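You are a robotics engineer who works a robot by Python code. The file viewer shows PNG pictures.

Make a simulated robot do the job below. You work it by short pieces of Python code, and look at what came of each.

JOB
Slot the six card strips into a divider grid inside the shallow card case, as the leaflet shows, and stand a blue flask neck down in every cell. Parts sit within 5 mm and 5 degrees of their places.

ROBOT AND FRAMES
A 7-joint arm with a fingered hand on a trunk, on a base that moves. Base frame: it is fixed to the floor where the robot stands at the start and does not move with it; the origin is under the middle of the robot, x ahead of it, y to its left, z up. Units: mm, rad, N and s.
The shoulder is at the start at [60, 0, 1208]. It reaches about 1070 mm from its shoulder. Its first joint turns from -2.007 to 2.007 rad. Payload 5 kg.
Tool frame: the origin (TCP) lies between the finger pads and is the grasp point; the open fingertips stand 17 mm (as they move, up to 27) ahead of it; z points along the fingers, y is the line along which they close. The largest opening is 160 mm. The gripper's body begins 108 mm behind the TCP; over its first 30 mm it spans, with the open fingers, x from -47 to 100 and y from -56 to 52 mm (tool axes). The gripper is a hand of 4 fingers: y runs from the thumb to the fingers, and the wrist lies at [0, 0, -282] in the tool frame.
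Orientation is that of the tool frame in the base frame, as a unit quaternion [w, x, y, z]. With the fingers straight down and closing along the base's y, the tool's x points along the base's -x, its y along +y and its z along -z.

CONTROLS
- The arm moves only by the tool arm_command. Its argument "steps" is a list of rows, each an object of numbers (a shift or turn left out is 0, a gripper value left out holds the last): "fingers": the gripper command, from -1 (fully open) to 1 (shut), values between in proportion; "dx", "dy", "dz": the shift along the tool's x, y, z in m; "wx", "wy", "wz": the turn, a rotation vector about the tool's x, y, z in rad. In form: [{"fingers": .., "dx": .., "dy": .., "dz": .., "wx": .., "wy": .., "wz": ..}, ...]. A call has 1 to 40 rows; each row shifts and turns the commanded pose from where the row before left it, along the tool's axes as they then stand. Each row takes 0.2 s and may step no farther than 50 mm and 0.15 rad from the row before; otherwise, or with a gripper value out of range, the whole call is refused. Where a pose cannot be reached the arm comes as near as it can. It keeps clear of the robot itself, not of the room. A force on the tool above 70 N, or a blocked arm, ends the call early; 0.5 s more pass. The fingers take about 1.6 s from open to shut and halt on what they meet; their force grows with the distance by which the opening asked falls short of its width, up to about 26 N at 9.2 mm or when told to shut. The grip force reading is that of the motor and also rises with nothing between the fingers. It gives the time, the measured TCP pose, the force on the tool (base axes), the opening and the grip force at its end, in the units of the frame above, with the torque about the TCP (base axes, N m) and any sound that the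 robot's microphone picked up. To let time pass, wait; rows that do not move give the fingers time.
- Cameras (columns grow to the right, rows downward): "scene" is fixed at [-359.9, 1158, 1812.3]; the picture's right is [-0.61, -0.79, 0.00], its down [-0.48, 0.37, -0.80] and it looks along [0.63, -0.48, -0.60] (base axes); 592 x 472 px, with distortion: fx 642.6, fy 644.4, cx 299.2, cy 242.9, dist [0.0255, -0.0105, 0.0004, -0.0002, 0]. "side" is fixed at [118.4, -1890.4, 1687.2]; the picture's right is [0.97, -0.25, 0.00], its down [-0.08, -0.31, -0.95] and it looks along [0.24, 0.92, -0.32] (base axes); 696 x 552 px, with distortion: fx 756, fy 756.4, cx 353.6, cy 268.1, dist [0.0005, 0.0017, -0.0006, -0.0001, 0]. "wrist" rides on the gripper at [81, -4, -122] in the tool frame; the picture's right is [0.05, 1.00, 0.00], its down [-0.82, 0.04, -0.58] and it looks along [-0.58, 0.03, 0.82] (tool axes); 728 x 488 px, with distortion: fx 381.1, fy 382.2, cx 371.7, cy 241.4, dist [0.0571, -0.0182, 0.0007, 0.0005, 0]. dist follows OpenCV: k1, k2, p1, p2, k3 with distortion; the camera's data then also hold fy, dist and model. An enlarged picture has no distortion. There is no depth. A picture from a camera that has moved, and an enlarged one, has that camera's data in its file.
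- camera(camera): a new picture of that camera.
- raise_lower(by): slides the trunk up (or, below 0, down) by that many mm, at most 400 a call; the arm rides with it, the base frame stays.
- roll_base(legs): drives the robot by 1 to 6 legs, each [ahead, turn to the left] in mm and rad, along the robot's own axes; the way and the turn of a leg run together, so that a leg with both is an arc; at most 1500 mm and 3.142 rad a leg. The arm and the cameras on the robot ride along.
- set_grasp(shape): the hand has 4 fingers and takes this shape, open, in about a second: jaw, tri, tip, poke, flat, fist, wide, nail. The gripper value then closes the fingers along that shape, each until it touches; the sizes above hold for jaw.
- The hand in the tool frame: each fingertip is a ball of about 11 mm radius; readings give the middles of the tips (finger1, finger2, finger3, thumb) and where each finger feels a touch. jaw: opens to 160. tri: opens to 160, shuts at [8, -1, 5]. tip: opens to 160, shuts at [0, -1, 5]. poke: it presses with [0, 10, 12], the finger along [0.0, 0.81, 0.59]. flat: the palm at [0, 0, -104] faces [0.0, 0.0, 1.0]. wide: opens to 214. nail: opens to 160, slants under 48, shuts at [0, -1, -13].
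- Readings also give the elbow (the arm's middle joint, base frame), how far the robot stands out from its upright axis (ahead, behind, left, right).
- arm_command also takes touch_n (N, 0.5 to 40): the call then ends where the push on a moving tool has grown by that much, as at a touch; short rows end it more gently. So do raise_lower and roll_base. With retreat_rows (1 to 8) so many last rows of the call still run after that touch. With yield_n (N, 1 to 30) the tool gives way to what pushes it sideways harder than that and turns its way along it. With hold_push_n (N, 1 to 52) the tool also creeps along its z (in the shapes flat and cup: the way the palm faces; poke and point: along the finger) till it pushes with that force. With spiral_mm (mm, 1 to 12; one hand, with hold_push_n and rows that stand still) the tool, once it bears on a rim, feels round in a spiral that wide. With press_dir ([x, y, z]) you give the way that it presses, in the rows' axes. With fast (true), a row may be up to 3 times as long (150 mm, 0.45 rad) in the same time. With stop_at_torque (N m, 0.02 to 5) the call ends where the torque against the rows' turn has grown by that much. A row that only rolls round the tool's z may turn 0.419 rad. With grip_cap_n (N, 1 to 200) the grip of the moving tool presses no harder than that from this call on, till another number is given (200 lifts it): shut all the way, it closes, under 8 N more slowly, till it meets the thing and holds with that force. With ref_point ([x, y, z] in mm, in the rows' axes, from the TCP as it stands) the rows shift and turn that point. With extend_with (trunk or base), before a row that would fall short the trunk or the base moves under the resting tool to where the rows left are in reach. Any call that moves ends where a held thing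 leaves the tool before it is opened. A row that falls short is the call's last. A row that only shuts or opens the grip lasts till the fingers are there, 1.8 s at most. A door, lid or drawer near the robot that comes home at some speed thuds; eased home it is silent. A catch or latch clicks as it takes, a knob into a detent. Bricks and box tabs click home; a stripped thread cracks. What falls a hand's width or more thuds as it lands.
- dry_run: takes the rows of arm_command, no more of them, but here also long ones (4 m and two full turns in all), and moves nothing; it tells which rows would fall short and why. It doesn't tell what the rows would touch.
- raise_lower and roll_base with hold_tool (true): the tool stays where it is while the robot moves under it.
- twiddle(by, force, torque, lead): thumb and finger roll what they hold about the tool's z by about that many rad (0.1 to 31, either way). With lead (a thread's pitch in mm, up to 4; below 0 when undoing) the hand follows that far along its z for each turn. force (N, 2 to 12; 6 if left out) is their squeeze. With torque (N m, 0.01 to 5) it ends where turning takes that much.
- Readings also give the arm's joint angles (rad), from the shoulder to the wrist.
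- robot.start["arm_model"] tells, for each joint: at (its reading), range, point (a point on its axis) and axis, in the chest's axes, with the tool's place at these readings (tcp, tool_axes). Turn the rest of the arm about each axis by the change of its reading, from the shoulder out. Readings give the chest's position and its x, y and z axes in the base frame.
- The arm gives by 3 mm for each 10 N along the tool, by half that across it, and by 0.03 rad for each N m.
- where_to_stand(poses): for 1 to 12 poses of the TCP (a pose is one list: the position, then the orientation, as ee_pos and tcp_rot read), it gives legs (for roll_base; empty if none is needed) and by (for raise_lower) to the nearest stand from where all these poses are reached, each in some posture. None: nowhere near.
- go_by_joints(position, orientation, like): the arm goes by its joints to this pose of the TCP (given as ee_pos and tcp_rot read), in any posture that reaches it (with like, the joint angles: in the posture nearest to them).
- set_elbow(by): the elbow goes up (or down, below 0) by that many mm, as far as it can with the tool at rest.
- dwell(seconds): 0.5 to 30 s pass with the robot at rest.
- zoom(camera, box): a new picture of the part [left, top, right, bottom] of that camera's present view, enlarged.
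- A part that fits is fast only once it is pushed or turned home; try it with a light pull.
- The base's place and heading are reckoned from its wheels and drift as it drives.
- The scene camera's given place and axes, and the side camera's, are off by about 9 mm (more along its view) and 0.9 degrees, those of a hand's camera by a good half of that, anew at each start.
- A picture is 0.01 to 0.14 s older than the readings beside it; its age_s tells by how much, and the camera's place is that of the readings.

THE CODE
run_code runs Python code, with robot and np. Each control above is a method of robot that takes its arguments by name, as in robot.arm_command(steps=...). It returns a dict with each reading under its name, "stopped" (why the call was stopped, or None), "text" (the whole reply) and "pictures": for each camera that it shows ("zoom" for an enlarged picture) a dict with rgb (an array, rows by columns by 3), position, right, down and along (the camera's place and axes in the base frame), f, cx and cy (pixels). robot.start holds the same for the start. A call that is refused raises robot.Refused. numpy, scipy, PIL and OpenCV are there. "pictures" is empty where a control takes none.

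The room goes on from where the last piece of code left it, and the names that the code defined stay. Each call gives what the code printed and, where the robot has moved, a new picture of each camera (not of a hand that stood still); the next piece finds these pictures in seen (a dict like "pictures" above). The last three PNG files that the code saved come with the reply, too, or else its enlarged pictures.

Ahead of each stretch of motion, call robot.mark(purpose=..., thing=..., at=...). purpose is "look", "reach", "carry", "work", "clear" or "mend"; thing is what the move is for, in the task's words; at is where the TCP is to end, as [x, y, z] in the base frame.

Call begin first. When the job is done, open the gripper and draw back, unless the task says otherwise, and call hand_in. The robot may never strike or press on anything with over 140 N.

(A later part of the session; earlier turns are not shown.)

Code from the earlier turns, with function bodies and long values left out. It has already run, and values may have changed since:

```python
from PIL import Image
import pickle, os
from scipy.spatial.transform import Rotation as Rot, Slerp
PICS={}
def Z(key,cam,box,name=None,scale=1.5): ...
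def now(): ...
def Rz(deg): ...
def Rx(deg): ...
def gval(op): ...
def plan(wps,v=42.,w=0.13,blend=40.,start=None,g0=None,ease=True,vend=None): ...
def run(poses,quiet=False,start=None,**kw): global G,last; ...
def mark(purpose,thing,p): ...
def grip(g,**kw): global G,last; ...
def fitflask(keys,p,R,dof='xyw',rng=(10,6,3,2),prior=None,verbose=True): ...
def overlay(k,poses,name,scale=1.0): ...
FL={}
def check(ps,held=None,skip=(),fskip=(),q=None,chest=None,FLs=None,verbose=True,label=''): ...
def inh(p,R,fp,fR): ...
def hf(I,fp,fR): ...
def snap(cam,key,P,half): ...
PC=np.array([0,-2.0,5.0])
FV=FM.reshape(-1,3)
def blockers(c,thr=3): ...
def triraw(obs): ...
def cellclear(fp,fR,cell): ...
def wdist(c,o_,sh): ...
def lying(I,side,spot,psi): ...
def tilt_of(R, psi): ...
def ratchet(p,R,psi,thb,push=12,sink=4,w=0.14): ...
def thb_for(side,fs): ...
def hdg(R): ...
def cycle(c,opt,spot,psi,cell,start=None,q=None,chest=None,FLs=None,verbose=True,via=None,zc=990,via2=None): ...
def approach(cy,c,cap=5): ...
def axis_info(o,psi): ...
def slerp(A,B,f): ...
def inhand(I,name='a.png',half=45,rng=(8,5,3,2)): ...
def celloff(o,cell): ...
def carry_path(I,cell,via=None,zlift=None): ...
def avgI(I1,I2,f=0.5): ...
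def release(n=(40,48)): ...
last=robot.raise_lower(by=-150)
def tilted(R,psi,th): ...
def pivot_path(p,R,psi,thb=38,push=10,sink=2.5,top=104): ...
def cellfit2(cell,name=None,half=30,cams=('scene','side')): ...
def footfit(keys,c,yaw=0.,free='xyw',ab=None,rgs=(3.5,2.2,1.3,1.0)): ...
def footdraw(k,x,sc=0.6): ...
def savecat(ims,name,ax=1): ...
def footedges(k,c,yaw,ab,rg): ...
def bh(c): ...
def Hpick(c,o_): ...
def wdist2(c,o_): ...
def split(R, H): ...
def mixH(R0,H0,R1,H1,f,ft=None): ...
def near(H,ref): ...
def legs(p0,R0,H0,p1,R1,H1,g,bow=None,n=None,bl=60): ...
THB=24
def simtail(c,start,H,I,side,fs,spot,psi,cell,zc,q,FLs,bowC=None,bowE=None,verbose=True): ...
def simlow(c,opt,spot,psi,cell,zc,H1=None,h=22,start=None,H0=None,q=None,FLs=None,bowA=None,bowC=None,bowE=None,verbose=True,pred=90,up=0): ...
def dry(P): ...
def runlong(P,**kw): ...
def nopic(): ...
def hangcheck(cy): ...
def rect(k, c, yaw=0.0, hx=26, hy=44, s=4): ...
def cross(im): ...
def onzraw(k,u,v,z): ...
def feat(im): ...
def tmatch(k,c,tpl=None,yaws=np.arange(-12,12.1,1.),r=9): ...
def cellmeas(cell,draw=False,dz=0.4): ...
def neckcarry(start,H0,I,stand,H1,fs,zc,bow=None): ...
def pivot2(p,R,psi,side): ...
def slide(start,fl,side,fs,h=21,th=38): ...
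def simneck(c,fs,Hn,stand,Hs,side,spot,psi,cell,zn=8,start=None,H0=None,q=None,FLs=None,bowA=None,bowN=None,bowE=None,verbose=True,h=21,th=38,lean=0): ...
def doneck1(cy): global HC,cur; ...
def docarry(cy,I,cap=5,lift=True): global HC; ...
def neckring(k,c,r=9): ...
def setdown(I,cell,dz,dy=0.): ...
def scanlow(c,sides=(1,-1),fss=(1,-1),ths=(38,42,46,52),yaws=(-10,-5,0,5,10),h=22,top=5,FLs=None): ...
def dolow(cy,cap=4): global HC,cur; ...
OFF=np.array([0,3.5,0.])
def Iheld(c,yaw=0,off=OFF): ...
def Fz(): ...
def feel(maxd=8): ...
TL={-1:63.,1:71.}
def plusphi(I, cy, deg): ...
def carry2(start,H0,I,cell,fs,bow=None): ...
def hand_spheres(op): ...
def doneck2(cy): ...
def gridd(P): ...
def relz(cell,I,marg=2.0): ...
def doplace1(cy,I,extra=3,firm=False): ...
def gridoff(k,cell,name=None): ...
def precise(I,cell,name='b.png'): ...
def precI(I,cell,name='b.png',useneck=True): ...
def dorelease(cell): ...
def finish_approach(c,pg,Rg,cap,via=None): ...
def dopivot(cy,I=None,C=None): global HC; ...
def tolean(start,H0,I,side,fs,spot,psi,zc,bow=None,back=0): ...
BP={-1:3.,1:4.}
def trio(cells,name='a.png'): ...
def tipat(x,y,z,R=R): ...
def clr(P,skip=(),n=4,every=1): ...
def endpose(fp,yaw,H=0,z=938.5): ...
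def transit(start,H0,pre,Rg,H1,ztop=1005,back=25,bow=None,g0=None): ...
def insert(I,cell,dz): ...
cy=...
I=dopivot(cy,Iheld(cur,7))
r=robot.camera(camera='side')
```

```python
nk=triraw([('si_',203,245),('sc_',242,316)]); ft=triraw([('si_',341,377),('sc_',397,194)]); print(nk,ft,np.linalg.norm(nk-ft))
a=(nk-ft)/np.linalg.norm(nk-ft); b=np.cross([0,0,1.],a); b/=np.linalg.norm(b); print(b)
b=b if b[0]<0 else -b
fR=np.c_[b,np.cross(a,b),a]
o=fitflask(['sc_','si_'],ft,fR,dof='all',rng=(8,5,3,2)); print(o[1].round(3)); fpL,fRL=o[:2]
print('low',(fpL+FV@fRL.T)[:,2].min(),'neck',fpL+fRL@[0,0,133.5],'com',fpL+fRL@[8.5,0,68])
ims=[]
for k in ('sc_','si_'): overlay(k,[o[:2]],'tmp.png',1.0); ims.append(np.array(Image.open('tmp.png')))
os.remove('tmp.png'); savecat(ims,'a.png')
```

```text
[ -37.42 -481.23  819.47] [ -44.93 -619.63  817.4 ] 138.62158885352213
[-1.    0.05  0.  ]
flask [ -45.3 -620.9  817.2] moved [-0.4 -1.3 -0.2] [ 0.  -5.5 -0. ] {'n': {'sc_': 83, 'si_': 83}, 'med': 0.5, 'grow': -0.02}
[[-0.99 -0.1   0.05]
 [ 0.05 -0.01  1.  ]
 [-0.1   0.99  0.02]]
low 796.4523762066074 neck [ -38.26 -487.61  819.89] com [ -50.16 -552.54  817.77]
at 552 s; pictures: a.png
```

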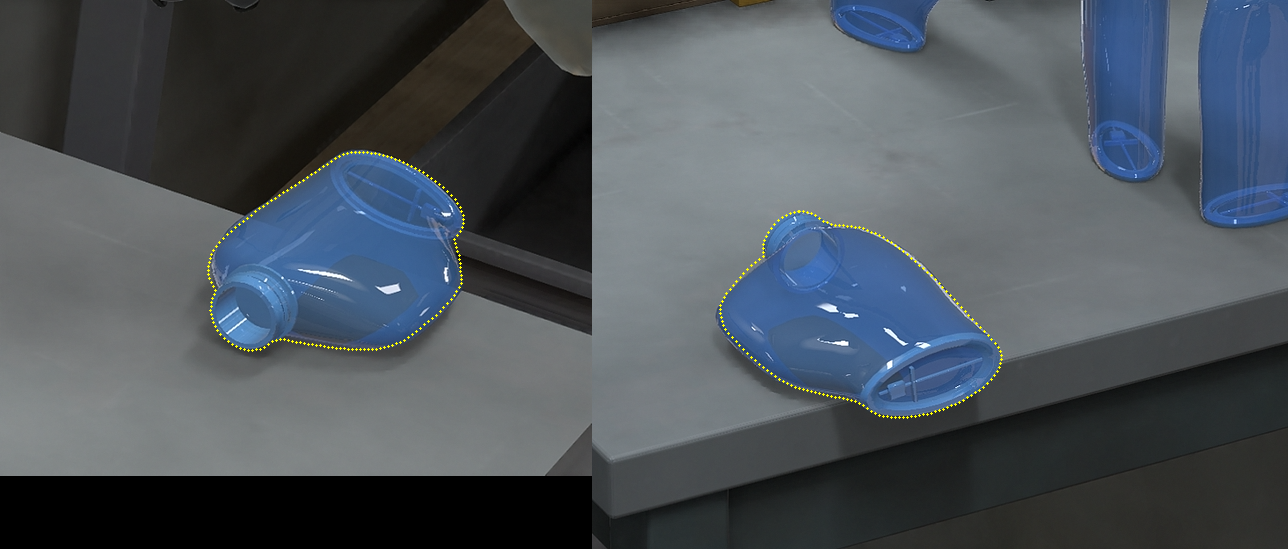

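```python
p,R=now(); HC=float(np.degrees(np.arctan2(R[1,1],R[0,1])))+90; HC=near(HC,-80); print(HC,R.round(2))
# lying pose, resting on the table
fpL=fpL+[0,0,800.2-(fpL+FV@fRL.T)[:,2].min()]; FL['c']=(fpL,fRL); print(fpL)
def neck_lying(fp,fR,th=35,h=133.5):
    ah=fR[:,2].copy(); ah[2]=0; ah/=np.linalg.norm(ah); t=np.radians(th); z=-ah*np.sin(t)-np.array([0,0,np.cos(t)]); y=np.cross([0,0,1.],ah); R_=np.c_[np.cross(y,z),y,z]
    return fp+fR@[0,0,h]-R_@PC,R_
pn,Rn=neck_lying(fpL+OFF,fRL); Hn=near(float(np.degrees(np.arctan2(Rn[1,1],Rn[0,1])))+90,-80); print(pn,Hn)
pre=pn-Rn[:,2]*65
A=plan([(pre,Rn,gval(50))],v=36); check(A); B=plan([(pn,Rn,gval(46))],start=(pre,Rn),g0=gval(50),v=20); check(B); clr(B[-2:]+[(pn,Rn,gval(41))])
def standup(start,fp,fR,foot1,t_end=0,yaw1=None,n=22):
    I=inh(*start,fp,fR); ah=fR[:,2].copy(); ah[2]=0; ah/=np.linalg.norm(ah); psi0=np.degrees(np.arctan2(ah[1],ah[0])); psi1=psi0 if yaw1 is None else yaw1
    Rflat=Rz(psi0+90)@Rx(90); out=[]; ss=lambda x:(lambda x:x*x*(3-2*x))(np.clip(x,0,1))
    for i in range(1,n+1):
        f=i/n; t=90*(1-ss((f-0.15)/0.85)); g=ss(f/0.8); Rr=Rz(psi0+(psi1-psi0)*g+90)@Rx(t); Rr=Rr@slerp(Rflat.T@fR,np.eye(3),ss(f/0.5))
        xy=fp[:2]+(np.array(foot1)-fp[:2])*g; z=800-(FV@Rr.T)[:,2].min()+1.0*min(1,f*5)*(i<n)
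        out.append(hf(I,np.r_[xy,z],Rr)+(1.0,))
    return out,I,(np.r_[foot1,800.1],Rr)
U,I_,fl=standup((pn,Rn),fpL+OFF,fRL,(-90,-470),yaw1=90)
q=check(U,held=I_+(41,),skip=('c',),fskip=('table',),q=check(A+B,verbose=False)[0])[0]; print(fl)
for p_,R_,g in U: print(p_.round(0),round(tilt_of(R_,90)),(p_+R_@I_[0]).round(0))
F_=dict(FL); F_['c']=fl
pb,Rb=U[-1][:2]; pb=pb-Rb[:,2]*40+[0,0,30]
BP[1]=6.0
cy=simlow('c',(1,1,38,0,0),(-90,-470),0,(3,0),None,start=(pb,Rb),H0=-90,q=q,FLs=F_,pred=80)
nopic()
```

```text
-64.76122755895733 [[ 0.42 -0.9   0.06]
 [-0.89 -0.43 -0.17]
 [ 0.18  0.02 -0.98]]
[ -45.31 -620.9   820.96]
[ -40.1  -481.14  827.74] -93.02826546885558
 n 7 ikerr 0.000 margin 0.43 j4 q [-0.47  1.41 -1.23  2.09  1.4   0.68  1.44] []
 n 6 ikerr 0.000 margin 0.48 j4 q [-0.33  1.47 -1.13  1.99  1.54  0.6   1.36] [(4.1, 'hand', 'c', 5), (6.4, 'hand', 'table', 5)]
[ -39.9 -478.   832.2] 46 [(4.5, 'c'), (10.8, 'table'), (74.8, 'b'), (88.4, 'a')]
[ -40.1 -481.1  827.7] 46 [(4.1, 'c'), (6.4, 'table'), (73.3, 'b'), (87.4, 'a')]
[ -40.1 -481.1  827.7] 41 [(1.6, 'c'), (6.4, 'table'), (73.3, 'b'), (88.1, 'a')]
 n 22 ikerr 0.000 margin 0.26 j6 q [ 0.87  1.32 -0.49  0.88 -0.36  2.6   0.67] [(6.6, 'hand', 'table', 0)]
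(array([ -90. , -470. ,  800.1]), array([[-1., -0., -0.],
       [ 0., -1.,  0.],
       [ 0.,  0.,  1.]]))
[ -41. -480.  828.] -35 [ -46. -616.  821.]
[ -42. -476.  828.] -35 [ -47. -612.  821.]
[ -44. -470.  828.] -35 [ -49. -606.  821.]
[ -47. -462.  828.] -35 [ -51. -598.  821.]
[ -50. -452.  830.] -33 [ -54. -588.  820.]
[ -54. -442.  835.] -31 [ -57. -578.  818.]
[ -58. -432.  844.] -27 [ -61. -566.  818.]
[ -62. -423.  855.] -22 [ -65. -554.  817.]
[ -67. -414.  867.] -16 [ -68. -541.  816.]
[ -71. -408.  880.] -10 [ -72. -529.  815.]
[ -76. -405.  893.] -3 [ -76. -517.  814.]
[ -80. -404.  905.] 4 [ -79. -505.  813.]
[ -83. -406.  915.] 11 [ -82. -495.  812.]
[ -86. -411.  924.] 18 [ -85. -486.  810.]
[ -89. -418.  931.] 25 [ -87. -479.  809.]
[ -91. -427.  935.] 32 [ -89. -473.  807.]
[ -91. -437.  938.] 38 [ -90. -471.  805.]
[ -92. -449.  939.] 43 [ -90. -470.  804.]
[ -92. -459.  939.] 48 [ -90. -470.  803.]
[ -92. -467.  938.] 51 [ -90. -470.  802.]
[ -92. -472.  938.] 53 [ -90. -470.  801.]
[ -92. -474.  936.] 54 [ -90. -470.  800.]
A n 19 ikerr 0.000 margin 0.02 j6 q [ 1.17  0.71 -0.19  2.16  1.27  0.89 -1.36] [(11.5, 'hand', 'c', 18)]
B n 6 ikerr 0.000 margin 0.41 j4 q [ 1.12  0.88 -0.13  2.06  1.47  0.83 -1.44] [(3.2, 'hand', 'table', 5)]
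C n 13 ikerr 0.000 margin 0.49 j4 q [ 0.21  1.27 -0.82  1.39  0.04  1.4   0.17] [(4.4, 'hand', 'table', 0)]
D n 16 ikerr 0.000 margin 0.53 j4 q [ 0.89  0.64 -0.21  2.04  0.97  0.62 -0.64] []
  swing (67, 'edge')
E n 17 ikerr 0.000 margin 0.27 j4 q [-0.61  0.18 -0.88  2.3   0.1   0.92  2.39] [(13.0, 'flask', 'case', 16), (13.1, 'flask', 'i', 16), (13.9, 'flask', 'e', 16)]
F dz 38 n 6 ikerr 0.000 margin 0.23 j4 q [-0.46  0.38 -0.74  2.34  0.43  0.74  2.18] [(14.0, 'hand', 'i', 5), (18.0, 'hand', 'e', 5)]
at 552 s; pictures: a.png
```

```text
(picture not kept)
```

```python
pn,Rn=neck_lying(fpL+OFF,fRL,37); pre=pn-Rn[:,2]*65
A=plan([(pre,Rn,gval(50))],v=36); q=check(A)[0]; B=plan([(pn,Rn,gval(46))],start=(pre,Rn),g0=gval(50),v=20); q=check(B,q=q)[0]
U,I_,fl=standup((pn,Rn),fpL+OFF,fRL,(-85,-410),yaw1=90,n=24)
q=check(U,held=I_+(41,),skip=('c',),fskip=('table',),q=q)[0]
F_=dict(FL); F_['c']=fl
def orbit(start,H0,pre,Rg,H1):
    p,R=start; p1=p-R[:,2]*48+[0,0,6]; pm=(p1+pre)/2; d=pm[:2]-F_['c'][0][:2]; pm[:2]+=d/np.linalg.norm(d)*22; pm[2]+=22
    return plan([(p1,R,gval(50),18),(pm,mixH(R,H0,Rg,H1,0.55),gval(50),40),(pre,Rg,gval(50))],start=start,g0=gval(50),v=30,w=0.14)
cy=simlow('c',(1,1,38,0,0),(-95,-420),0,(3,0),None,start=U[-1][:2],H0=-90,q=q,FLs=F_,pred=80,verbose=False)
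O=orbit(U[-1][:2],-90,*cy['A'][-1][:2],0); q=check(O,q=q,FLs=F_)[0]
cy=simlow('c',(1,1,38,0,0),(-95,-420),0,(3,0),None,start=O[-1][:2],H0=0,q=q,FLs=F_,pred=80)
print(dry(A+B+U))
nopic()
```

```text
n 8 ikerr 0.000 margin 0.42 j4 q [-0.49  1.44 -1.23  2.1   1.42  0.65  1.46] []
 n 6 ikerr 0.000 margin 0.47 j4 q [-0.37  1.53 -1.16  2.    1.57  0.62  1.38] [(4.1, 'hand', 'c', 5), (5.3, 'hand', 'table', 5)]
 n 24 ikerr 0.000 margin 0.45 j4 q [ 0.69  1.19 -0.6   1.23 -0.09  2.32  0.77] [(5.4, 'hand', 'table', 0)]
 n 19 ikerr 0.000 margin 0.24 j4 q [ 1.27  0.65 -0.03  2.33  1.44  0.76 -1.5 ] [(-2.5, 'hand', 'c', 14)]
A n 8 ikerr 0.000 margin 0.19 j4 q [ 1.28  0.65 -0.02  2.33  1.44  0.75 -1.49] [(11.5, 'hand', 'c', 7)]
B n 6 ikerr 0.000 margin 0.25 j4 q [ 1.2   0.84  0.02  2.22  1.68  0.72 -1.64] [(3.2, 'hand', 'table', 5)]
C n 13 ikerr 0.000 margin 0.34 j4 q [ 0.15  1.18 -0.75  1.54  0.01  1.31  0.28] [(4.4, 'hand', 'table', 0)]
D n 16 ikerr 0.000 margin 0.38 j4 q [ 1.07  0.56  0.05  2.18  0.99  0.43 -0.6 ] []
  swing (62, 'edge')
E n 17 ikerr 0.000 margin 0.27 j4 q [-0.25  0.13 -0.49  2.3   0.    0.89  2.5 ] [(13.0, 'flask', 'case', 16), (13.1, 'flask', 'i', 16), (13.9, 'flask', 'e', 16)]
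F dz 38 n 6 ikerr 0.000 margin 0.23 j4 q [-0.18  0.31 -0.43  2.34  0.26  0.67  2.37] [(14.0, 'hand', 'i', 5), (18.0, 'hand', 'e', 5)]
True
at 552 s; pictures: scene, wrist, side, a.png
```

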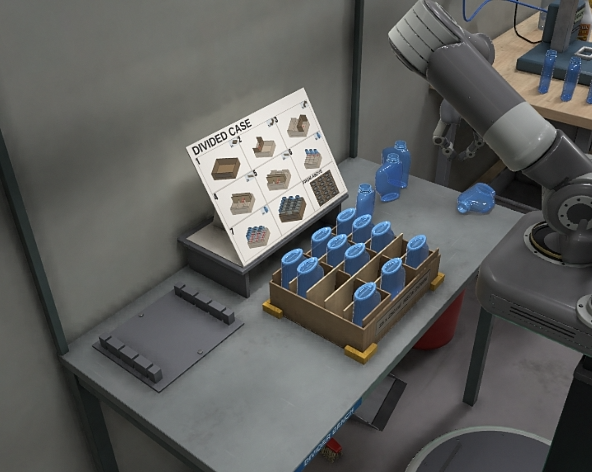

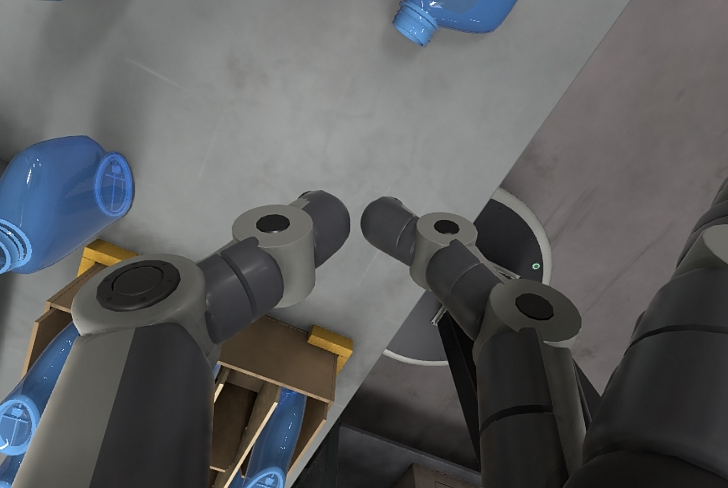

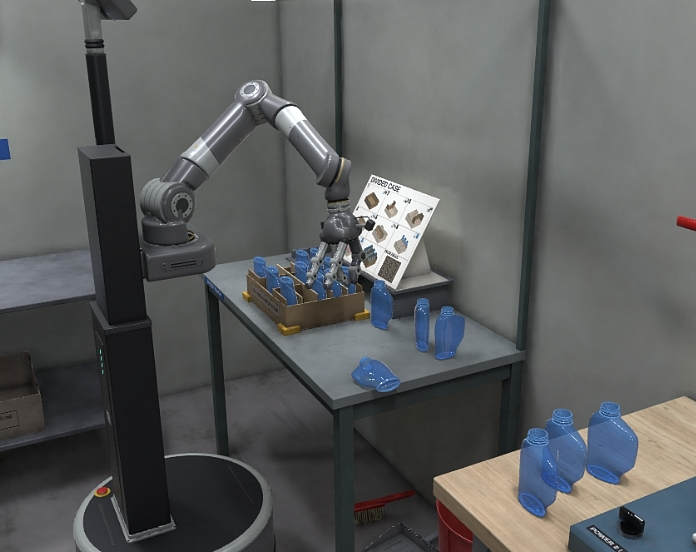

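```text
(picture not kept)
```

```python
cur='c'; mark('mend','blue flask',pn); A=plan([(pre,Rn,gval(50))],v=36,g0=gval(10)); run(A); HC=-93
snap('wrist','w',0,0); Z('si_','side',[330,320,450,415]); Z('sc_','scene',[425,160,515,232])
o1=fitflask(['sc_','si_'],fpL,fRL,dof='xyw',rng=(5,3,2))
o=fitflask(['w'],fpL+OFF,fRL,dof='xyw',rng=(8,5,3,2)); print('neck',o[0]+o[1]@[0,0,133.5],'planned',pn+Rn@PC)
overlay('w',[o[:2]],'a.png',1.5)
```

```text
pos [ -35.3 -441.5  878.4] op 47.3 grip 0.1 F [-0.6 -0.2 -0.4] err [ 2.7  0.4 -1.1] rot [ 0.  -0.4  0.1] q [-0.5   1.45 -1.23  2.1   1.44  0.66  1.45]
flask [ -48.9 -627.4  821. ] moved [-3.5 -6.5  0. ] [-0.   0.   0.4] {'n': {'sc_': 7, 'si_': 85}, 'med': 0.5, 'grow': -0.17}
flask [ -44.1 -614.6  821. ] moved [1.2 2.8 0. ] [-0.   0.  -0.1] {'n': {'w': 62}, 'med': 0.54, 'grow': -0.39}
neck [ -36.81 -481.33  823.64] planned [ -38.26 -484.11  823.64]
at 554 s; pictures: scene, wrist, side, a.png
```

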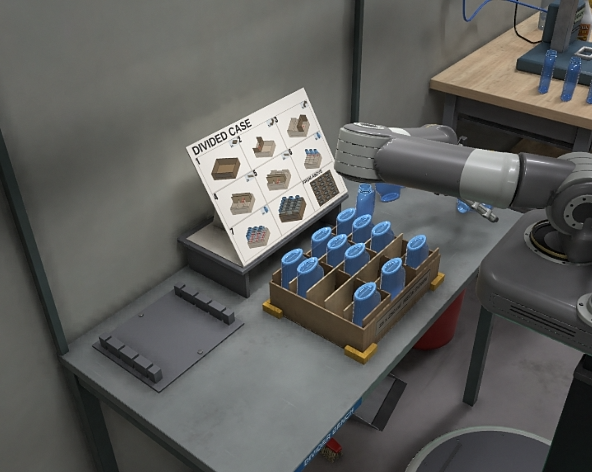

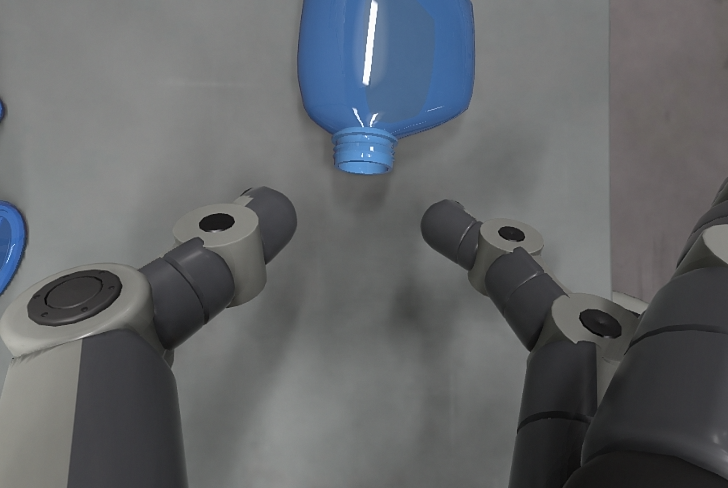

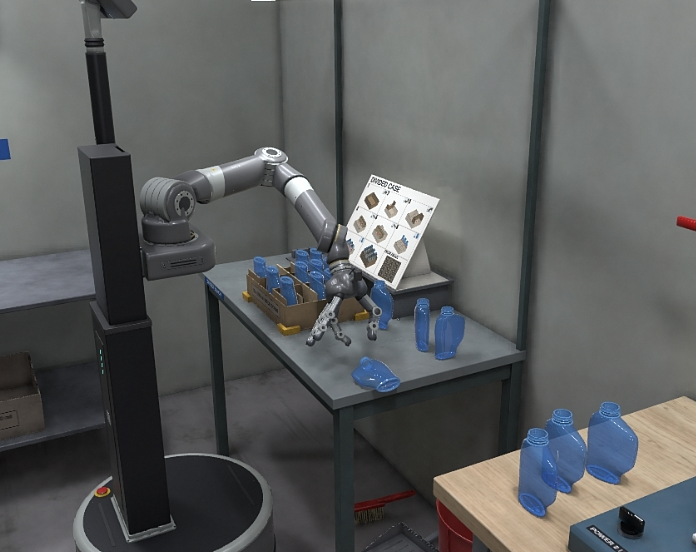

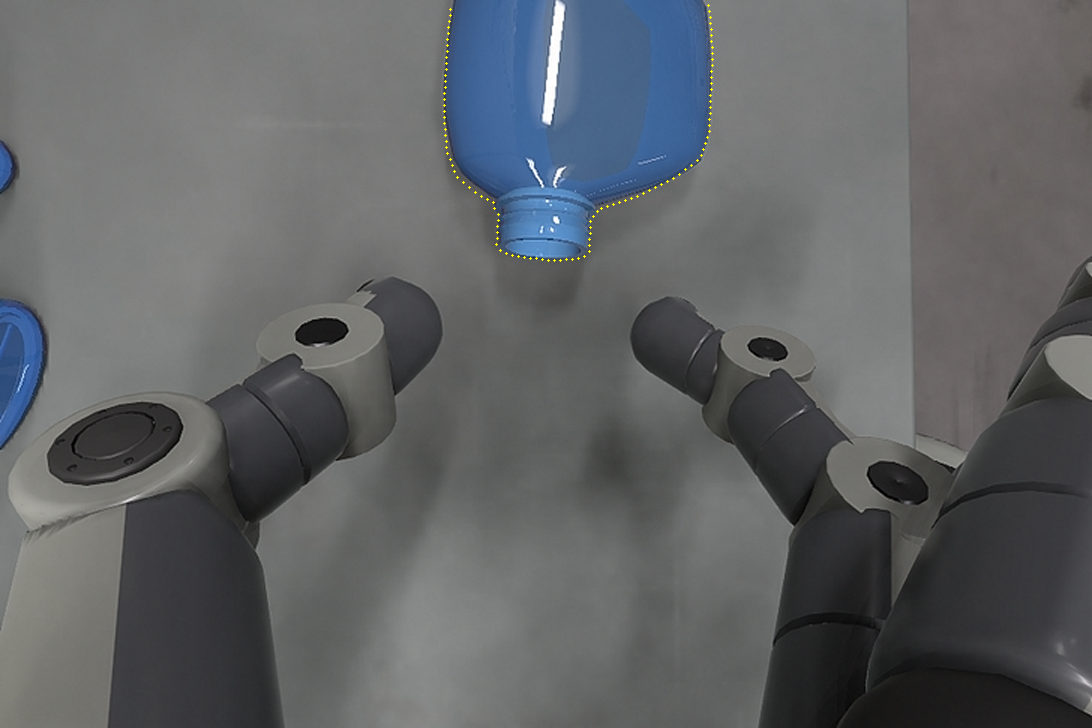

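```python
tg=np.array([-37.3,-485.3,822.6]); pn=tg-Rn@PC
run(plan([(pn,Rn,gval(47))],v=16)); assert not last['stopped']
grip(1.0,grip_cap_n=5); print(last['fingertips'])
snap('wrist','w',0,0); o=fitflask(['w'],fpL+OFF,fRL,dof='xyw',rng=(8,5,3,2)); p,R=now(); print('pinch',((p+R@PC-o[0])@o[1]).round(1))
z=robot.zoom(camera='side',box=[310,310,430,405])
```

```text
pos [ -39.6 -483.3  824.6] op 46.2 grip 0.1 F [0.3 1.3 0.8] err [-0.5 -1.1 -2. ] rot [0.3 0.4 0.2] q [-0.36  1.54 -1.16  1.99  1.57  0.63  1.38]
pos [ -39.9 -483.2  824.8] op 26.1 grip 5.4 F [0.3 0.5 0.3] q [-0.37  1.54 -1.16  1.99  1.57  0.63  1.38] touch: [None, [-0.1, 17.2, 7.6], None, [0.1, -15.0, 5.0]]
[[30.6, 113.5, -5.1], [0.0, 24.4, 6.1], [-29.9, 114.0, -6.5], [0.3, -24.7, 4.2]]
flask [ -41.6 -611.8  821. ] moved [3.8 5.6 0. ] [0.  0.  2.1] {'n': {'w': 75}, 'med': 0.39, 'grow': -1.66}
pinch [ -1.2  -2.8 125.6]
at 558 s; pictures: scene, wrist, side, 883_zoom.png, 884_zoom.png
```

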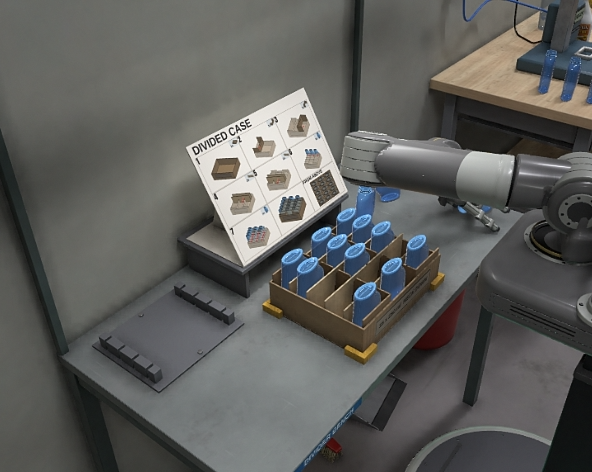

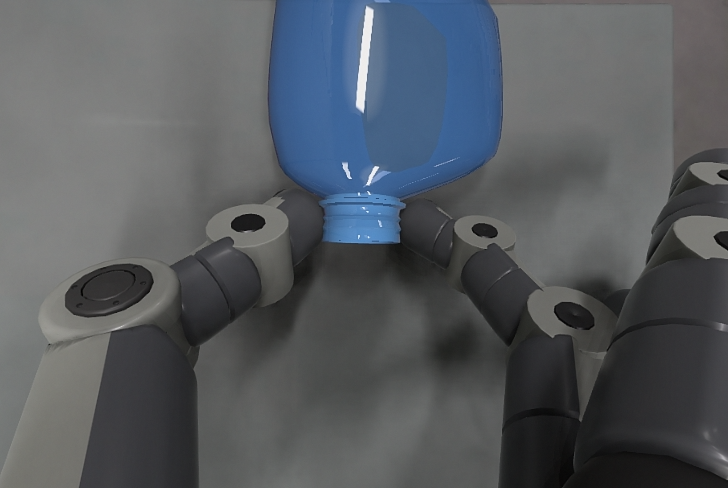

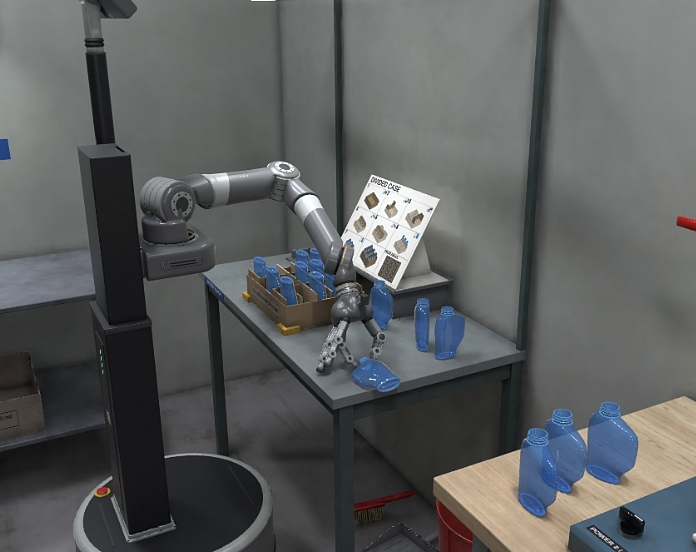

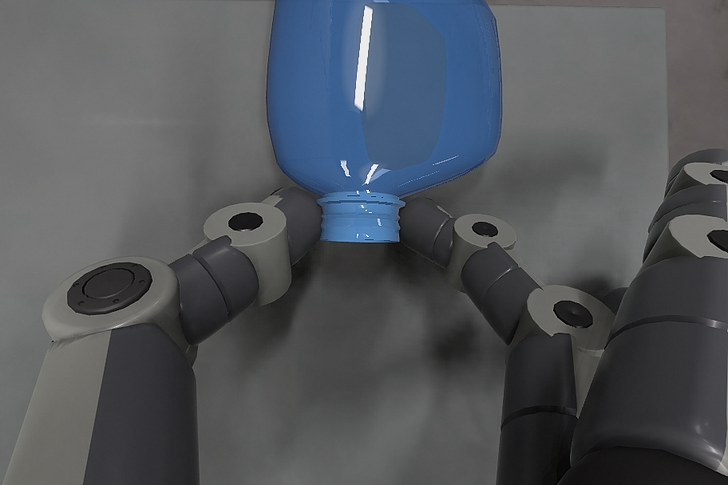

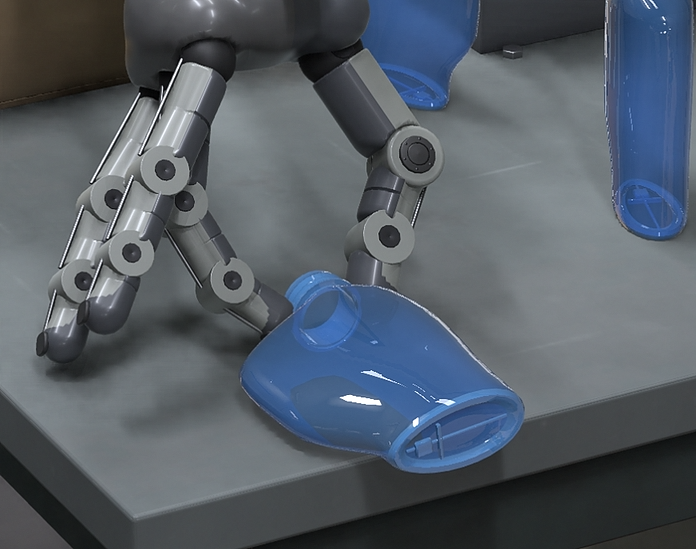

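```python
p,R=now(); fp=o[0]+[0,-4.5,0]; fR=Rz(-1)@o[1]
U,I,fl=standup((p,R),fp,fR,(-85,-410),yaw1=90,n=24)
U=[(p_+[0,0,4*max(0,1-i/10)+1.5*(i>=10)],R_,g) for i,(p_,R_,g) in enumerate(U)]
check(U,held=I+(41,),skip=('c',),fskip=('table',)); assert dry(U)
mark('mend','blue flask',U[-1][0]); runlong(U,grip_cap_n=6); HC=-90
o1,o=inhand(I); print(o1[0].round(1),np.degrees(Rot.from_matrix(o1[1]@fl[1].T).as_rotvec()).round(1),o1[2]); print(o[0].round(1),np.degrees(Rot.from_matrix(o[1]@fl[1].T).as_rotvec()).round(1),'low',(o[0]+FV@o[1].T)[:,2].min())
```

```text
n 24 ikerr 0.000 margin 0.46 j4 q [ 0.69  1.2  -0.6   1.22 -0.09  2.32  0.78] [(7.6, 'hand', 'table', 0)]
pos [ -88.9 -411.   937.1] op 25.6 grip 5.9 F [ 0.2 -0.3  2.2] err [-1.2  0.5  2.4] rot [-0.3 -0.2 -0.2] q [ 0.68  1.19 -0.6   1.24 -0.08  2.3   0.79] touch: [None, [-0.7, 15.7, 7.1], None, [-0.4, -15.1, 5.0]]
[ -87.9 -405.3  800.8] [-0.3 -0.7 -2.5] {'n': {'sc_': 90, 'si_': 100}, 'med': 0.5, 'grow': 0.03}
[ -88.2 -405.5  801. ] [-0.6 -0.5 -2.6] low 800.6302427097477
at 563 s; pictures: scene, wrist, side, a.png
```

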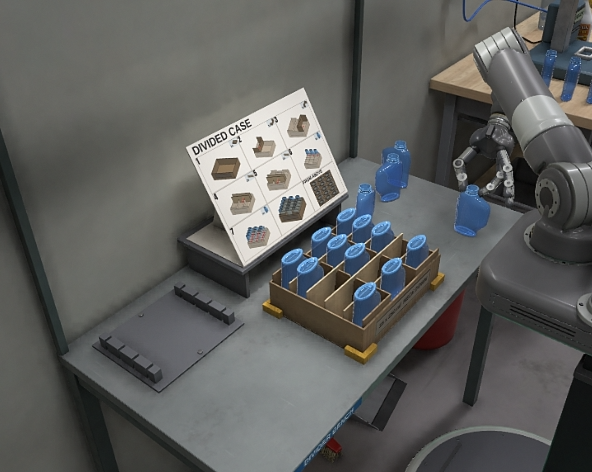

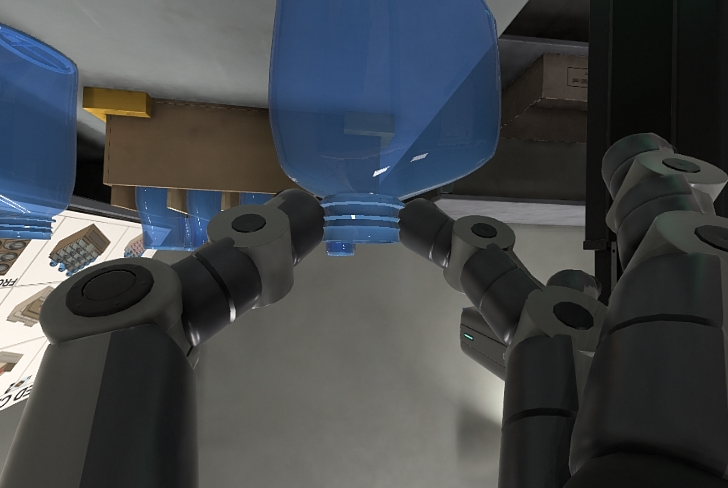

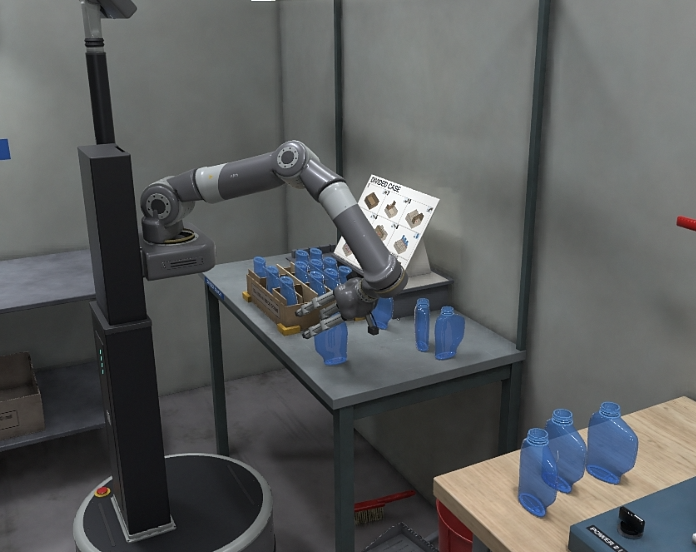

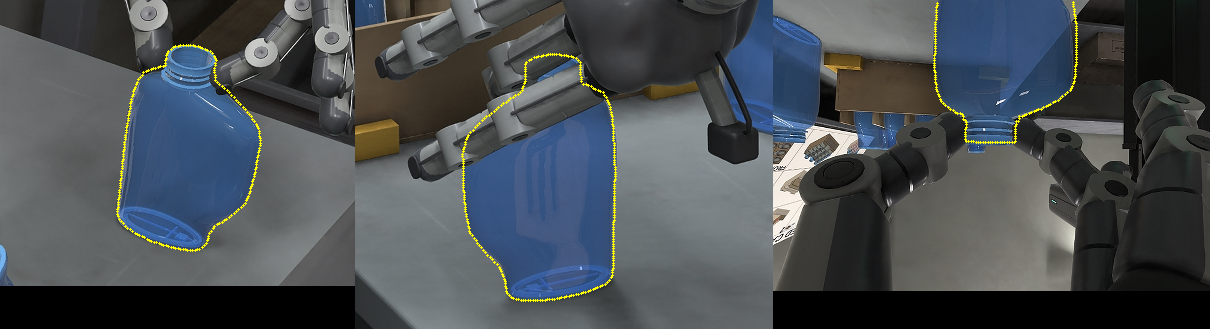

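```python
FL['c']=(np.array([-88.,-405.4,800.1]),Rz(177.5)); F_=FL
def orbit(start,H0,pre,Rg,H1,out=22,up=22,fm=0.55,back=48):
    p,R=start; p1=p-R[:,2]*back+[0,0,8]; pm=(p1+pre)/2; d=pm[:2]-FL[cur][0][:2]; pm[:2]+=d/np.linalg.norm(d)*out; pm[2]+=up
    p2=pre-Rg[:,2]*28
    return plan([(p1,R,gval(50),18),(pm,mixH(R,H0,Rg,H1,fm),gval(50),40),(p2,mixH(R,H0,Rg,H1,0.95),gval(50),20),(pre,Rg,gval(50))],start=start,g0=gval(50),v=30,w=0.14)
p,R=now()
cy=simlow('c',(1,1,38,0,0),(-95,-420),0,(3,0),None,pred=80,verbose=False)
pre,Rg=cy['A'][-1][:2]
for out,up,fm in [(22,22,.55),(35,30,.55),(35,40,.65)]:
    O=orbit((p,R),-90,pre,Rg,cy['H'],out,up,fm); q=check(O)[0]
    F2=dict(FL); F2['c']=(FL['c'][0]+OFF,FL['c'][1]); check(O,FLs=F2)
print(cy['H']); clr([(p,R,gval(50))]+O[:4],n=2)
```

```text
n 19 ikerr 0.000 margin 0.15 j4 q [ 1.23  0.65 -0.07  2.37  1.54  0.78 -1.56] [(-0.6, 'hand', 'c', 10)]
 n 19 ikerr 0.000 margin 0.15 j4 q [ 1.23  0.65 -0.07  2.37  1.54  0.78 -1.56] [(-0.5, 'hand', 'c', 9)]
 n 19 ikerr 0.000 margin 0.15 j4 q [ 1.24  0.65 -0.06  2.37  1.54  0.78 -1.56] [(8.1, 'hand', 'c', 0)]
 n 19 ikerr 0.000 margin 0.15 j4 q [ 1.24  0.65 -0.06  2.37  1.54  0.78 -1.56] [(8.6, 'hand', 'c', 0)]
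 n 19 ikerr 0.000 margin 0.15 j4 q [ 1.21  0.65 -0.09  2.37  1.54  0.79 -1.56] [(8.1, 'hand', 'c', 0)]
 n 19 ikerr 0.000 margin 0.15 j4 q [ 1.21  0.65 -0.09  2.37  1.54  0.79 -1.56] [(8.6, 'hand', 'c', 0)]
-2.5
[ -88.9 -411.   937.1] 50 [(4.8, 'c'), (110.6, 'table')]
[ -88.1 -417.8  944. ] 50 [(8.1, 'c'), (117.3, 'table')]
[ -86.6 -431.5  957.7] 50 [(17.7, 'c'), (128.5, 'b')]
[ -87.6 -448.2  974.5] 50 [(34.9, 'c'), (142.7, 'b')]
[ -93.5 -448.4  974.4] 50 [(31.2, 'c'), (144.2, 'table')]
at 563 s; pictures: none, as the robot has not moved
```

```python
O=orbit(now(),-90,pre,Rg,cy['H'],35,40,.65); assert dry(O)
p,R=now(); mark('mend','blue flask',cy['pg']); run([(p,R,gval(50))]); runlong(O); HC=cy['H']
for c_ in ('scene','side'): snap(c_,c_[:2]+'_',FL['c'][0]+[0,0,70],45)
o1=fitflask(['sc_','si_'],*FL['c'],dof='xyw',rng=(5,3,2))
finish_approach('c',cy['pg'],cy['Rg'],4)
```

```text
pos [ -89.1 -411.3  936.7] op 49.2 grip 0.0 F [ 0.1 -0.8  0. ] err [-0.2 -0.4 -0.4] rot [0. 0. 0.] q [ 0.68  1.19 -0.6   1.24 -0.08  2.3   0.79]
pos [-145.3 -402.9  888.2] op 49.3 grip 0.1 F [ 1.  -0.9 -0.1] err [ 1.1  1.9 -0.9] rot [ 0.1  0.2 -0.3] q [ 1.1   0.65 -0.19  2.38  1.54  0.86 -1.55]
flask [ -87.5 -405.1  800.1] moved [0.5 0.3 0. ] [ 0.   0.  -0.3] {'n': {'sc_': 78, 'si_': 113}, 'med': 0.47, 'grow': -0.08}
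flask [ -90.9 -399.4  800.1] moved [-2.9  6.   0. ] [0.  0.  0.3] {'n': {'w': 70}, 'med': 0.46, 'grow': -2.27}
wrist offset [-2.9  6.   0. ] in tool [-2.5 -5.8 -1.9] {'n': {'w': 70}, 'med': 0.46, 'grow': -2.27}
pos [ -97.  -403.4  825.8] op 48.0 grip 0.1 F [ 0.5  0.5 -0.4] err [ 0.1 -1.2 -0.2] rot [-0.1 -0.2  0.2] q [ 1.02  0.84 -0.14  2.27  1.75  0.87 -1.68]
pos [ -97.2 -403.3  826. ] op 28.9 grip 4.3 F [-0.2 -0.3  0. ] q [ 1.02  0.84 -0.14  2.27  1.75  0.87 -1.68] touch: [None, [0.1, 17.0, 6.2], None, [0.9, -16.5, 4.7]]
pinch [ 6.  -0.2 22. ]
at 572 s; pictures: scene, wrist, side, 895_zoom.png, 896_zoom.png, 897_zoom.png
```

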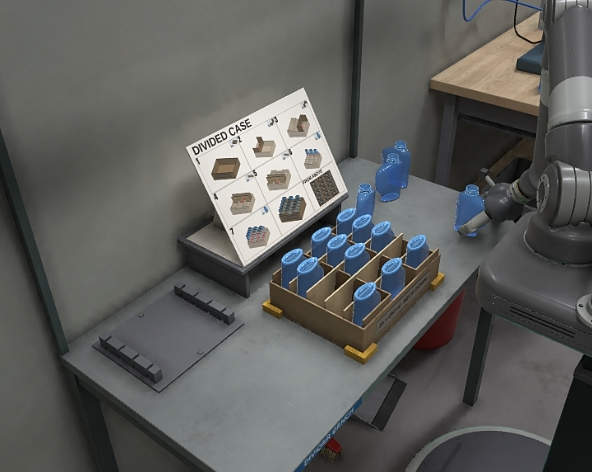

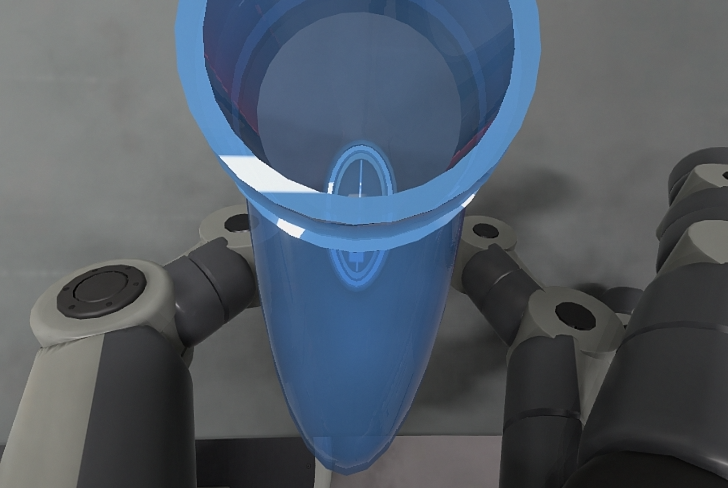

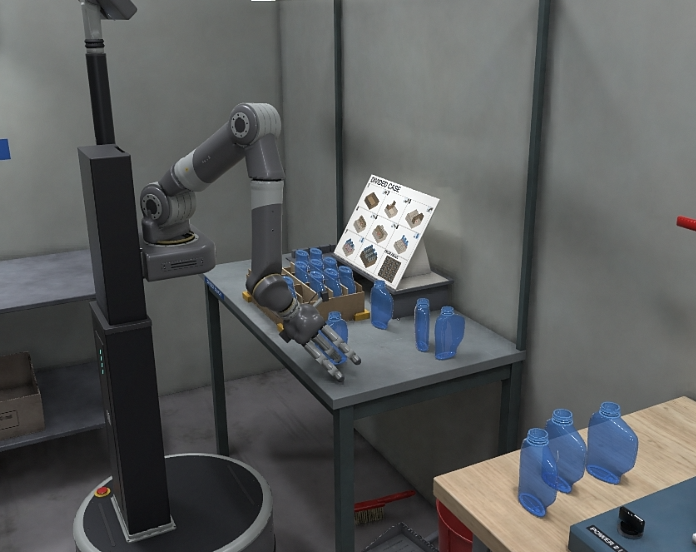

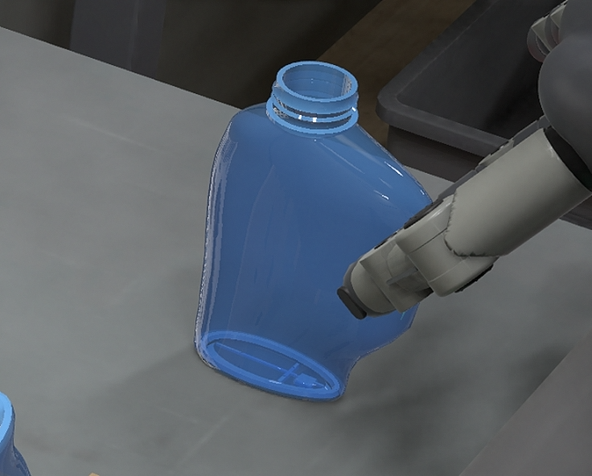

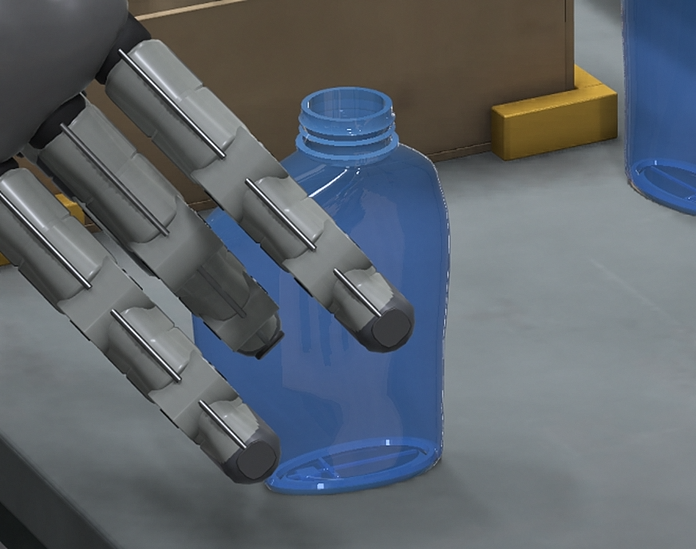

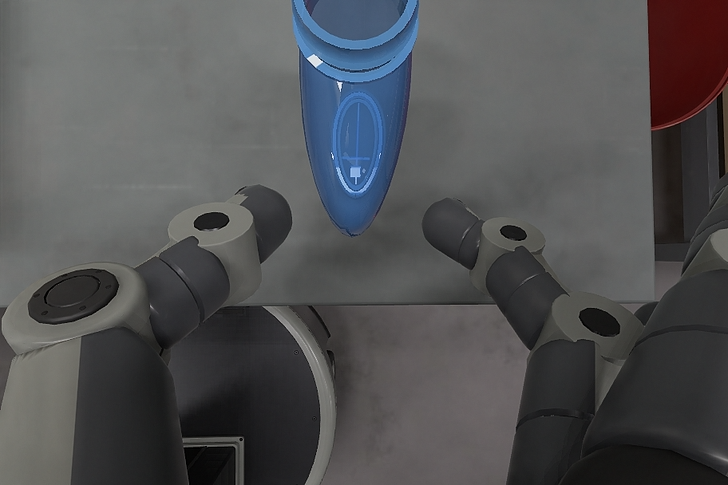

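```python
cy['purpose']='work'; I=dopivot(cy,Iheld(cur,0))
```

```text
n 13 ikerr 0.000 margin 0.29 j4 q [ 0.13  1.19 -0.78  1.54  0.05  1.31  0.25] [(14.6, 'hand', 'table', 0)]
pos [ -92.  -421.1  846.5] op 28.7 grip 4.6 F [-0.3  1.3  0.7] err [0.3 0.9 0.9] rot [ 0.4 -0.1 -0.4] q [ 0.12  1.2  -0.79  1.54  0.07  1.33  0.22] touch: [None, [-0.3, 17.5, 6.0], None, [0.5, -16.5, 4.8]]
pos [ -91.6 -421.1  846.2] op 28.7 grip 3.9 F [-0.2  0.7  1.3] err [ 0.4 -0.   7.7] rot [-0.  -0.1 -0. ] q [ 0.12  1.2  -0.79  1.54  0.07  1.33  0.22] STOPPED: stopped in row 2: the force on the tool changed by as much as was asked; the commanded pose now lies on the ro touch: [None, [0.3, 16.8, 5.6], None, [1.5, -16.8, 5.0]]
pos [ -79.3 -421.5  909.4] op 28.7 grip 1.6 F [ 0.  -0.4  0. ] err [-1.1 -0.3 -1.2] rot [-0.3  0.3  0.3] q [ 0.81  0.57 -0.24  2.18  1.11  0.58 -0.74] touch: [None, [-0.3, 17.4, 6.1], None, [-1.5, -17.0, 4.5]]
flask [ -92.8 -422.9  919.2] moved [ 4.8 -3.2  3.3] [0.7 4.2 1.2] {'n': {'sc_': 94, 'si_': 75}, 'med': 0.57, 'grow': -0.05}
guess -20 phi -15.8 out-of-plane -1.3 yaw -0.4 pinch [ 2.8 -2.7 21. ]
flask tilt 141.0 hand tilt 23.7 phi 15.3 oop -0.1 yaw -1.2 pinch [ 1.7  0.  21.9] low 801.9
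at 579 s; pictures: scene, wrist, side, a.png
```

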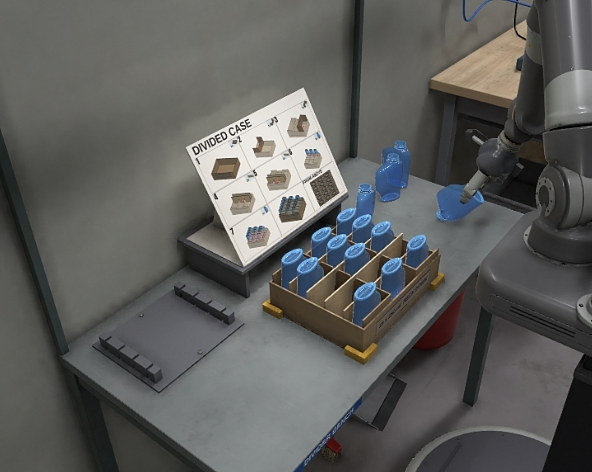

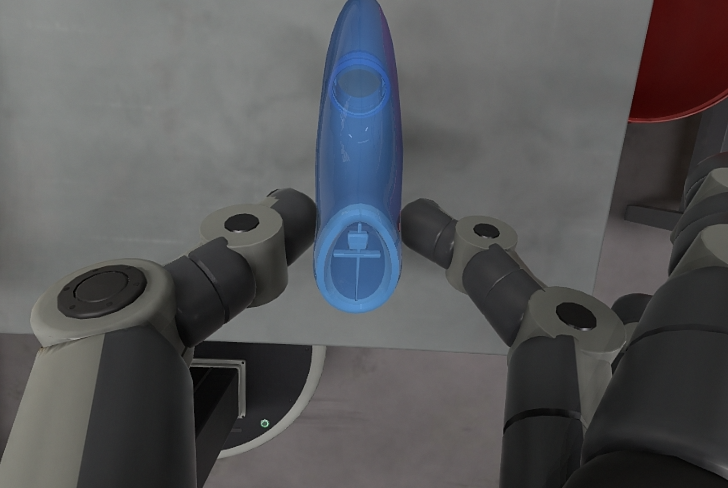

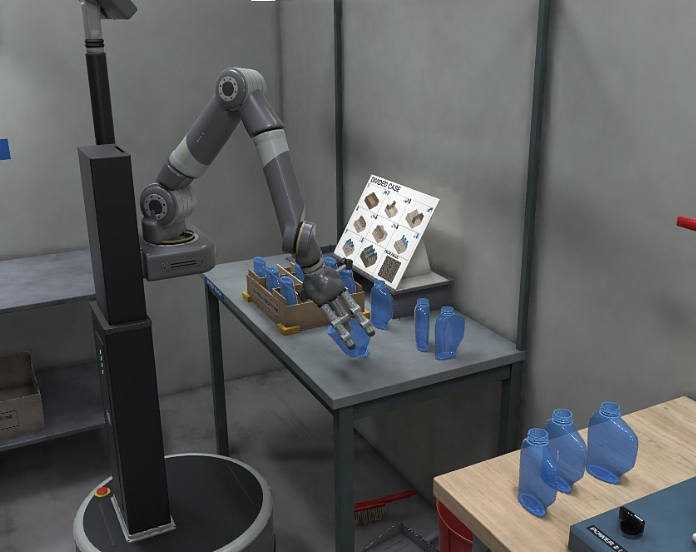

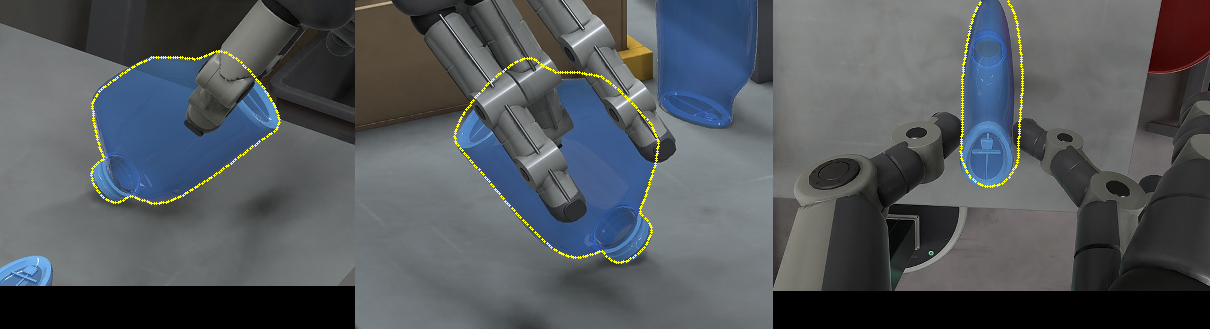

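```python
cell=cy['cell']; I=doplace1(cy,I,extra=0,firm=True)
```

```text
pos [ -79.3 -421.4  909.1] op 27.5 grip 3.3 F [-0.5  0.   0.2] q [ 0.81  0.58 -0.24  2.18  1.11  0.58 -0.74] touch: [None, [0.2, 15.5, 7.0], None, [0.1, -17.4, 5.1]]
 n 17 ikerr 0.000 margin 0.29 j4 q [-0.59  0.27 -0.99  2.28  0.32  1.07  2.06] [(13.0, 'flask', 'case', 16), (13.1, 'flask', 'i', 16), (13.9, 'flask', 'e', 16)]
pos [ -51.7 -100.5 1041. ] op 28.2 grip 3.1 F [-0.6  0.4 -0.3] err [-0.4  1.2  1.1] rot [-0.  -0.   0.2] q [-0.57  0.25 -0.96  2.28  0.3   1.06  2.08] touch: [None, [-0.5, 16.4, 6.1], None, [0.5, -17.7, 5.7]]
foot [ -1.4   2.8 112. ] neck [  4.7  -0.2 112.2] rot [-1.2 -2.5  0.3] {'n': {'sc_': 97, 'si_': 73}, 'med': 0.46, 'grow': -0.4}
foot [ -2.4   5.2 114. ] neck [  4.    0.4 114.2] rot [-2.  -2.7 -1.4] {'n': {'sc_': 98, 'si_': 86, 'w': 34}, 'med': 0.52, 'grow': -1.32}
release at 36.5
z 113.0 scene foot [-4.2  5.3] 0.0 0.64 | grid [1.8 0. ] 46.9 5.6 wrist foot [-1.5  7.6] -2.0 0.53 neck [4.3 5.2] 34
  used foot [ -2.6   6.5 113. ] neck [  3.8   3.4 113.2] rot [-1.2 -2.7 -1.3]  pinch [ 6.5 -1.3 21. ]
 n 6 ikerr 0.000 margin 0.30 j4 q [-0.42  0.46 -0.84  2.26  0.5   1.06  1.87] [(8.3, 'flask', 'i', 5), (9.1, 'flask', 'e', 5), (16.8, 'hand', 'e', 5), (19.9, 'hand', 'i', 5)]
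cell clearance 2.6
pos [ -48.2 -106.3  979.4] op 28.9 grip 3.5 F [ 0.2 -1.  -0.9] err [1.4 0.4 0. ] rot [ 0.1 -0.3 -0.2] q [-0.43  0.47 -0.86  2.26  0.51  1.06  1.86] touch: [None, [-1.2, 16.0, 6.1], None, [0.3, -16.8, 5.2]]
z 51.6 scene foot [-1.3 -1. ] 0.0 0.76 | grid [-0.4  0. ] 71.9 4.5 wrist foot [ 1.6 -2. ] -1.0 0.53 neck [ 2.1 -0.5] 33
  used foot [ 0.4 -1.5 51.6] neck [ 1.  -0.2 51.6] rot [ 0.5 -0.2 -0.7]  pinch [ 4.8 -2.3 21. ]
release height 37.5
at 585 s; pictures: scene, wrist, side, a.png, b.png
```

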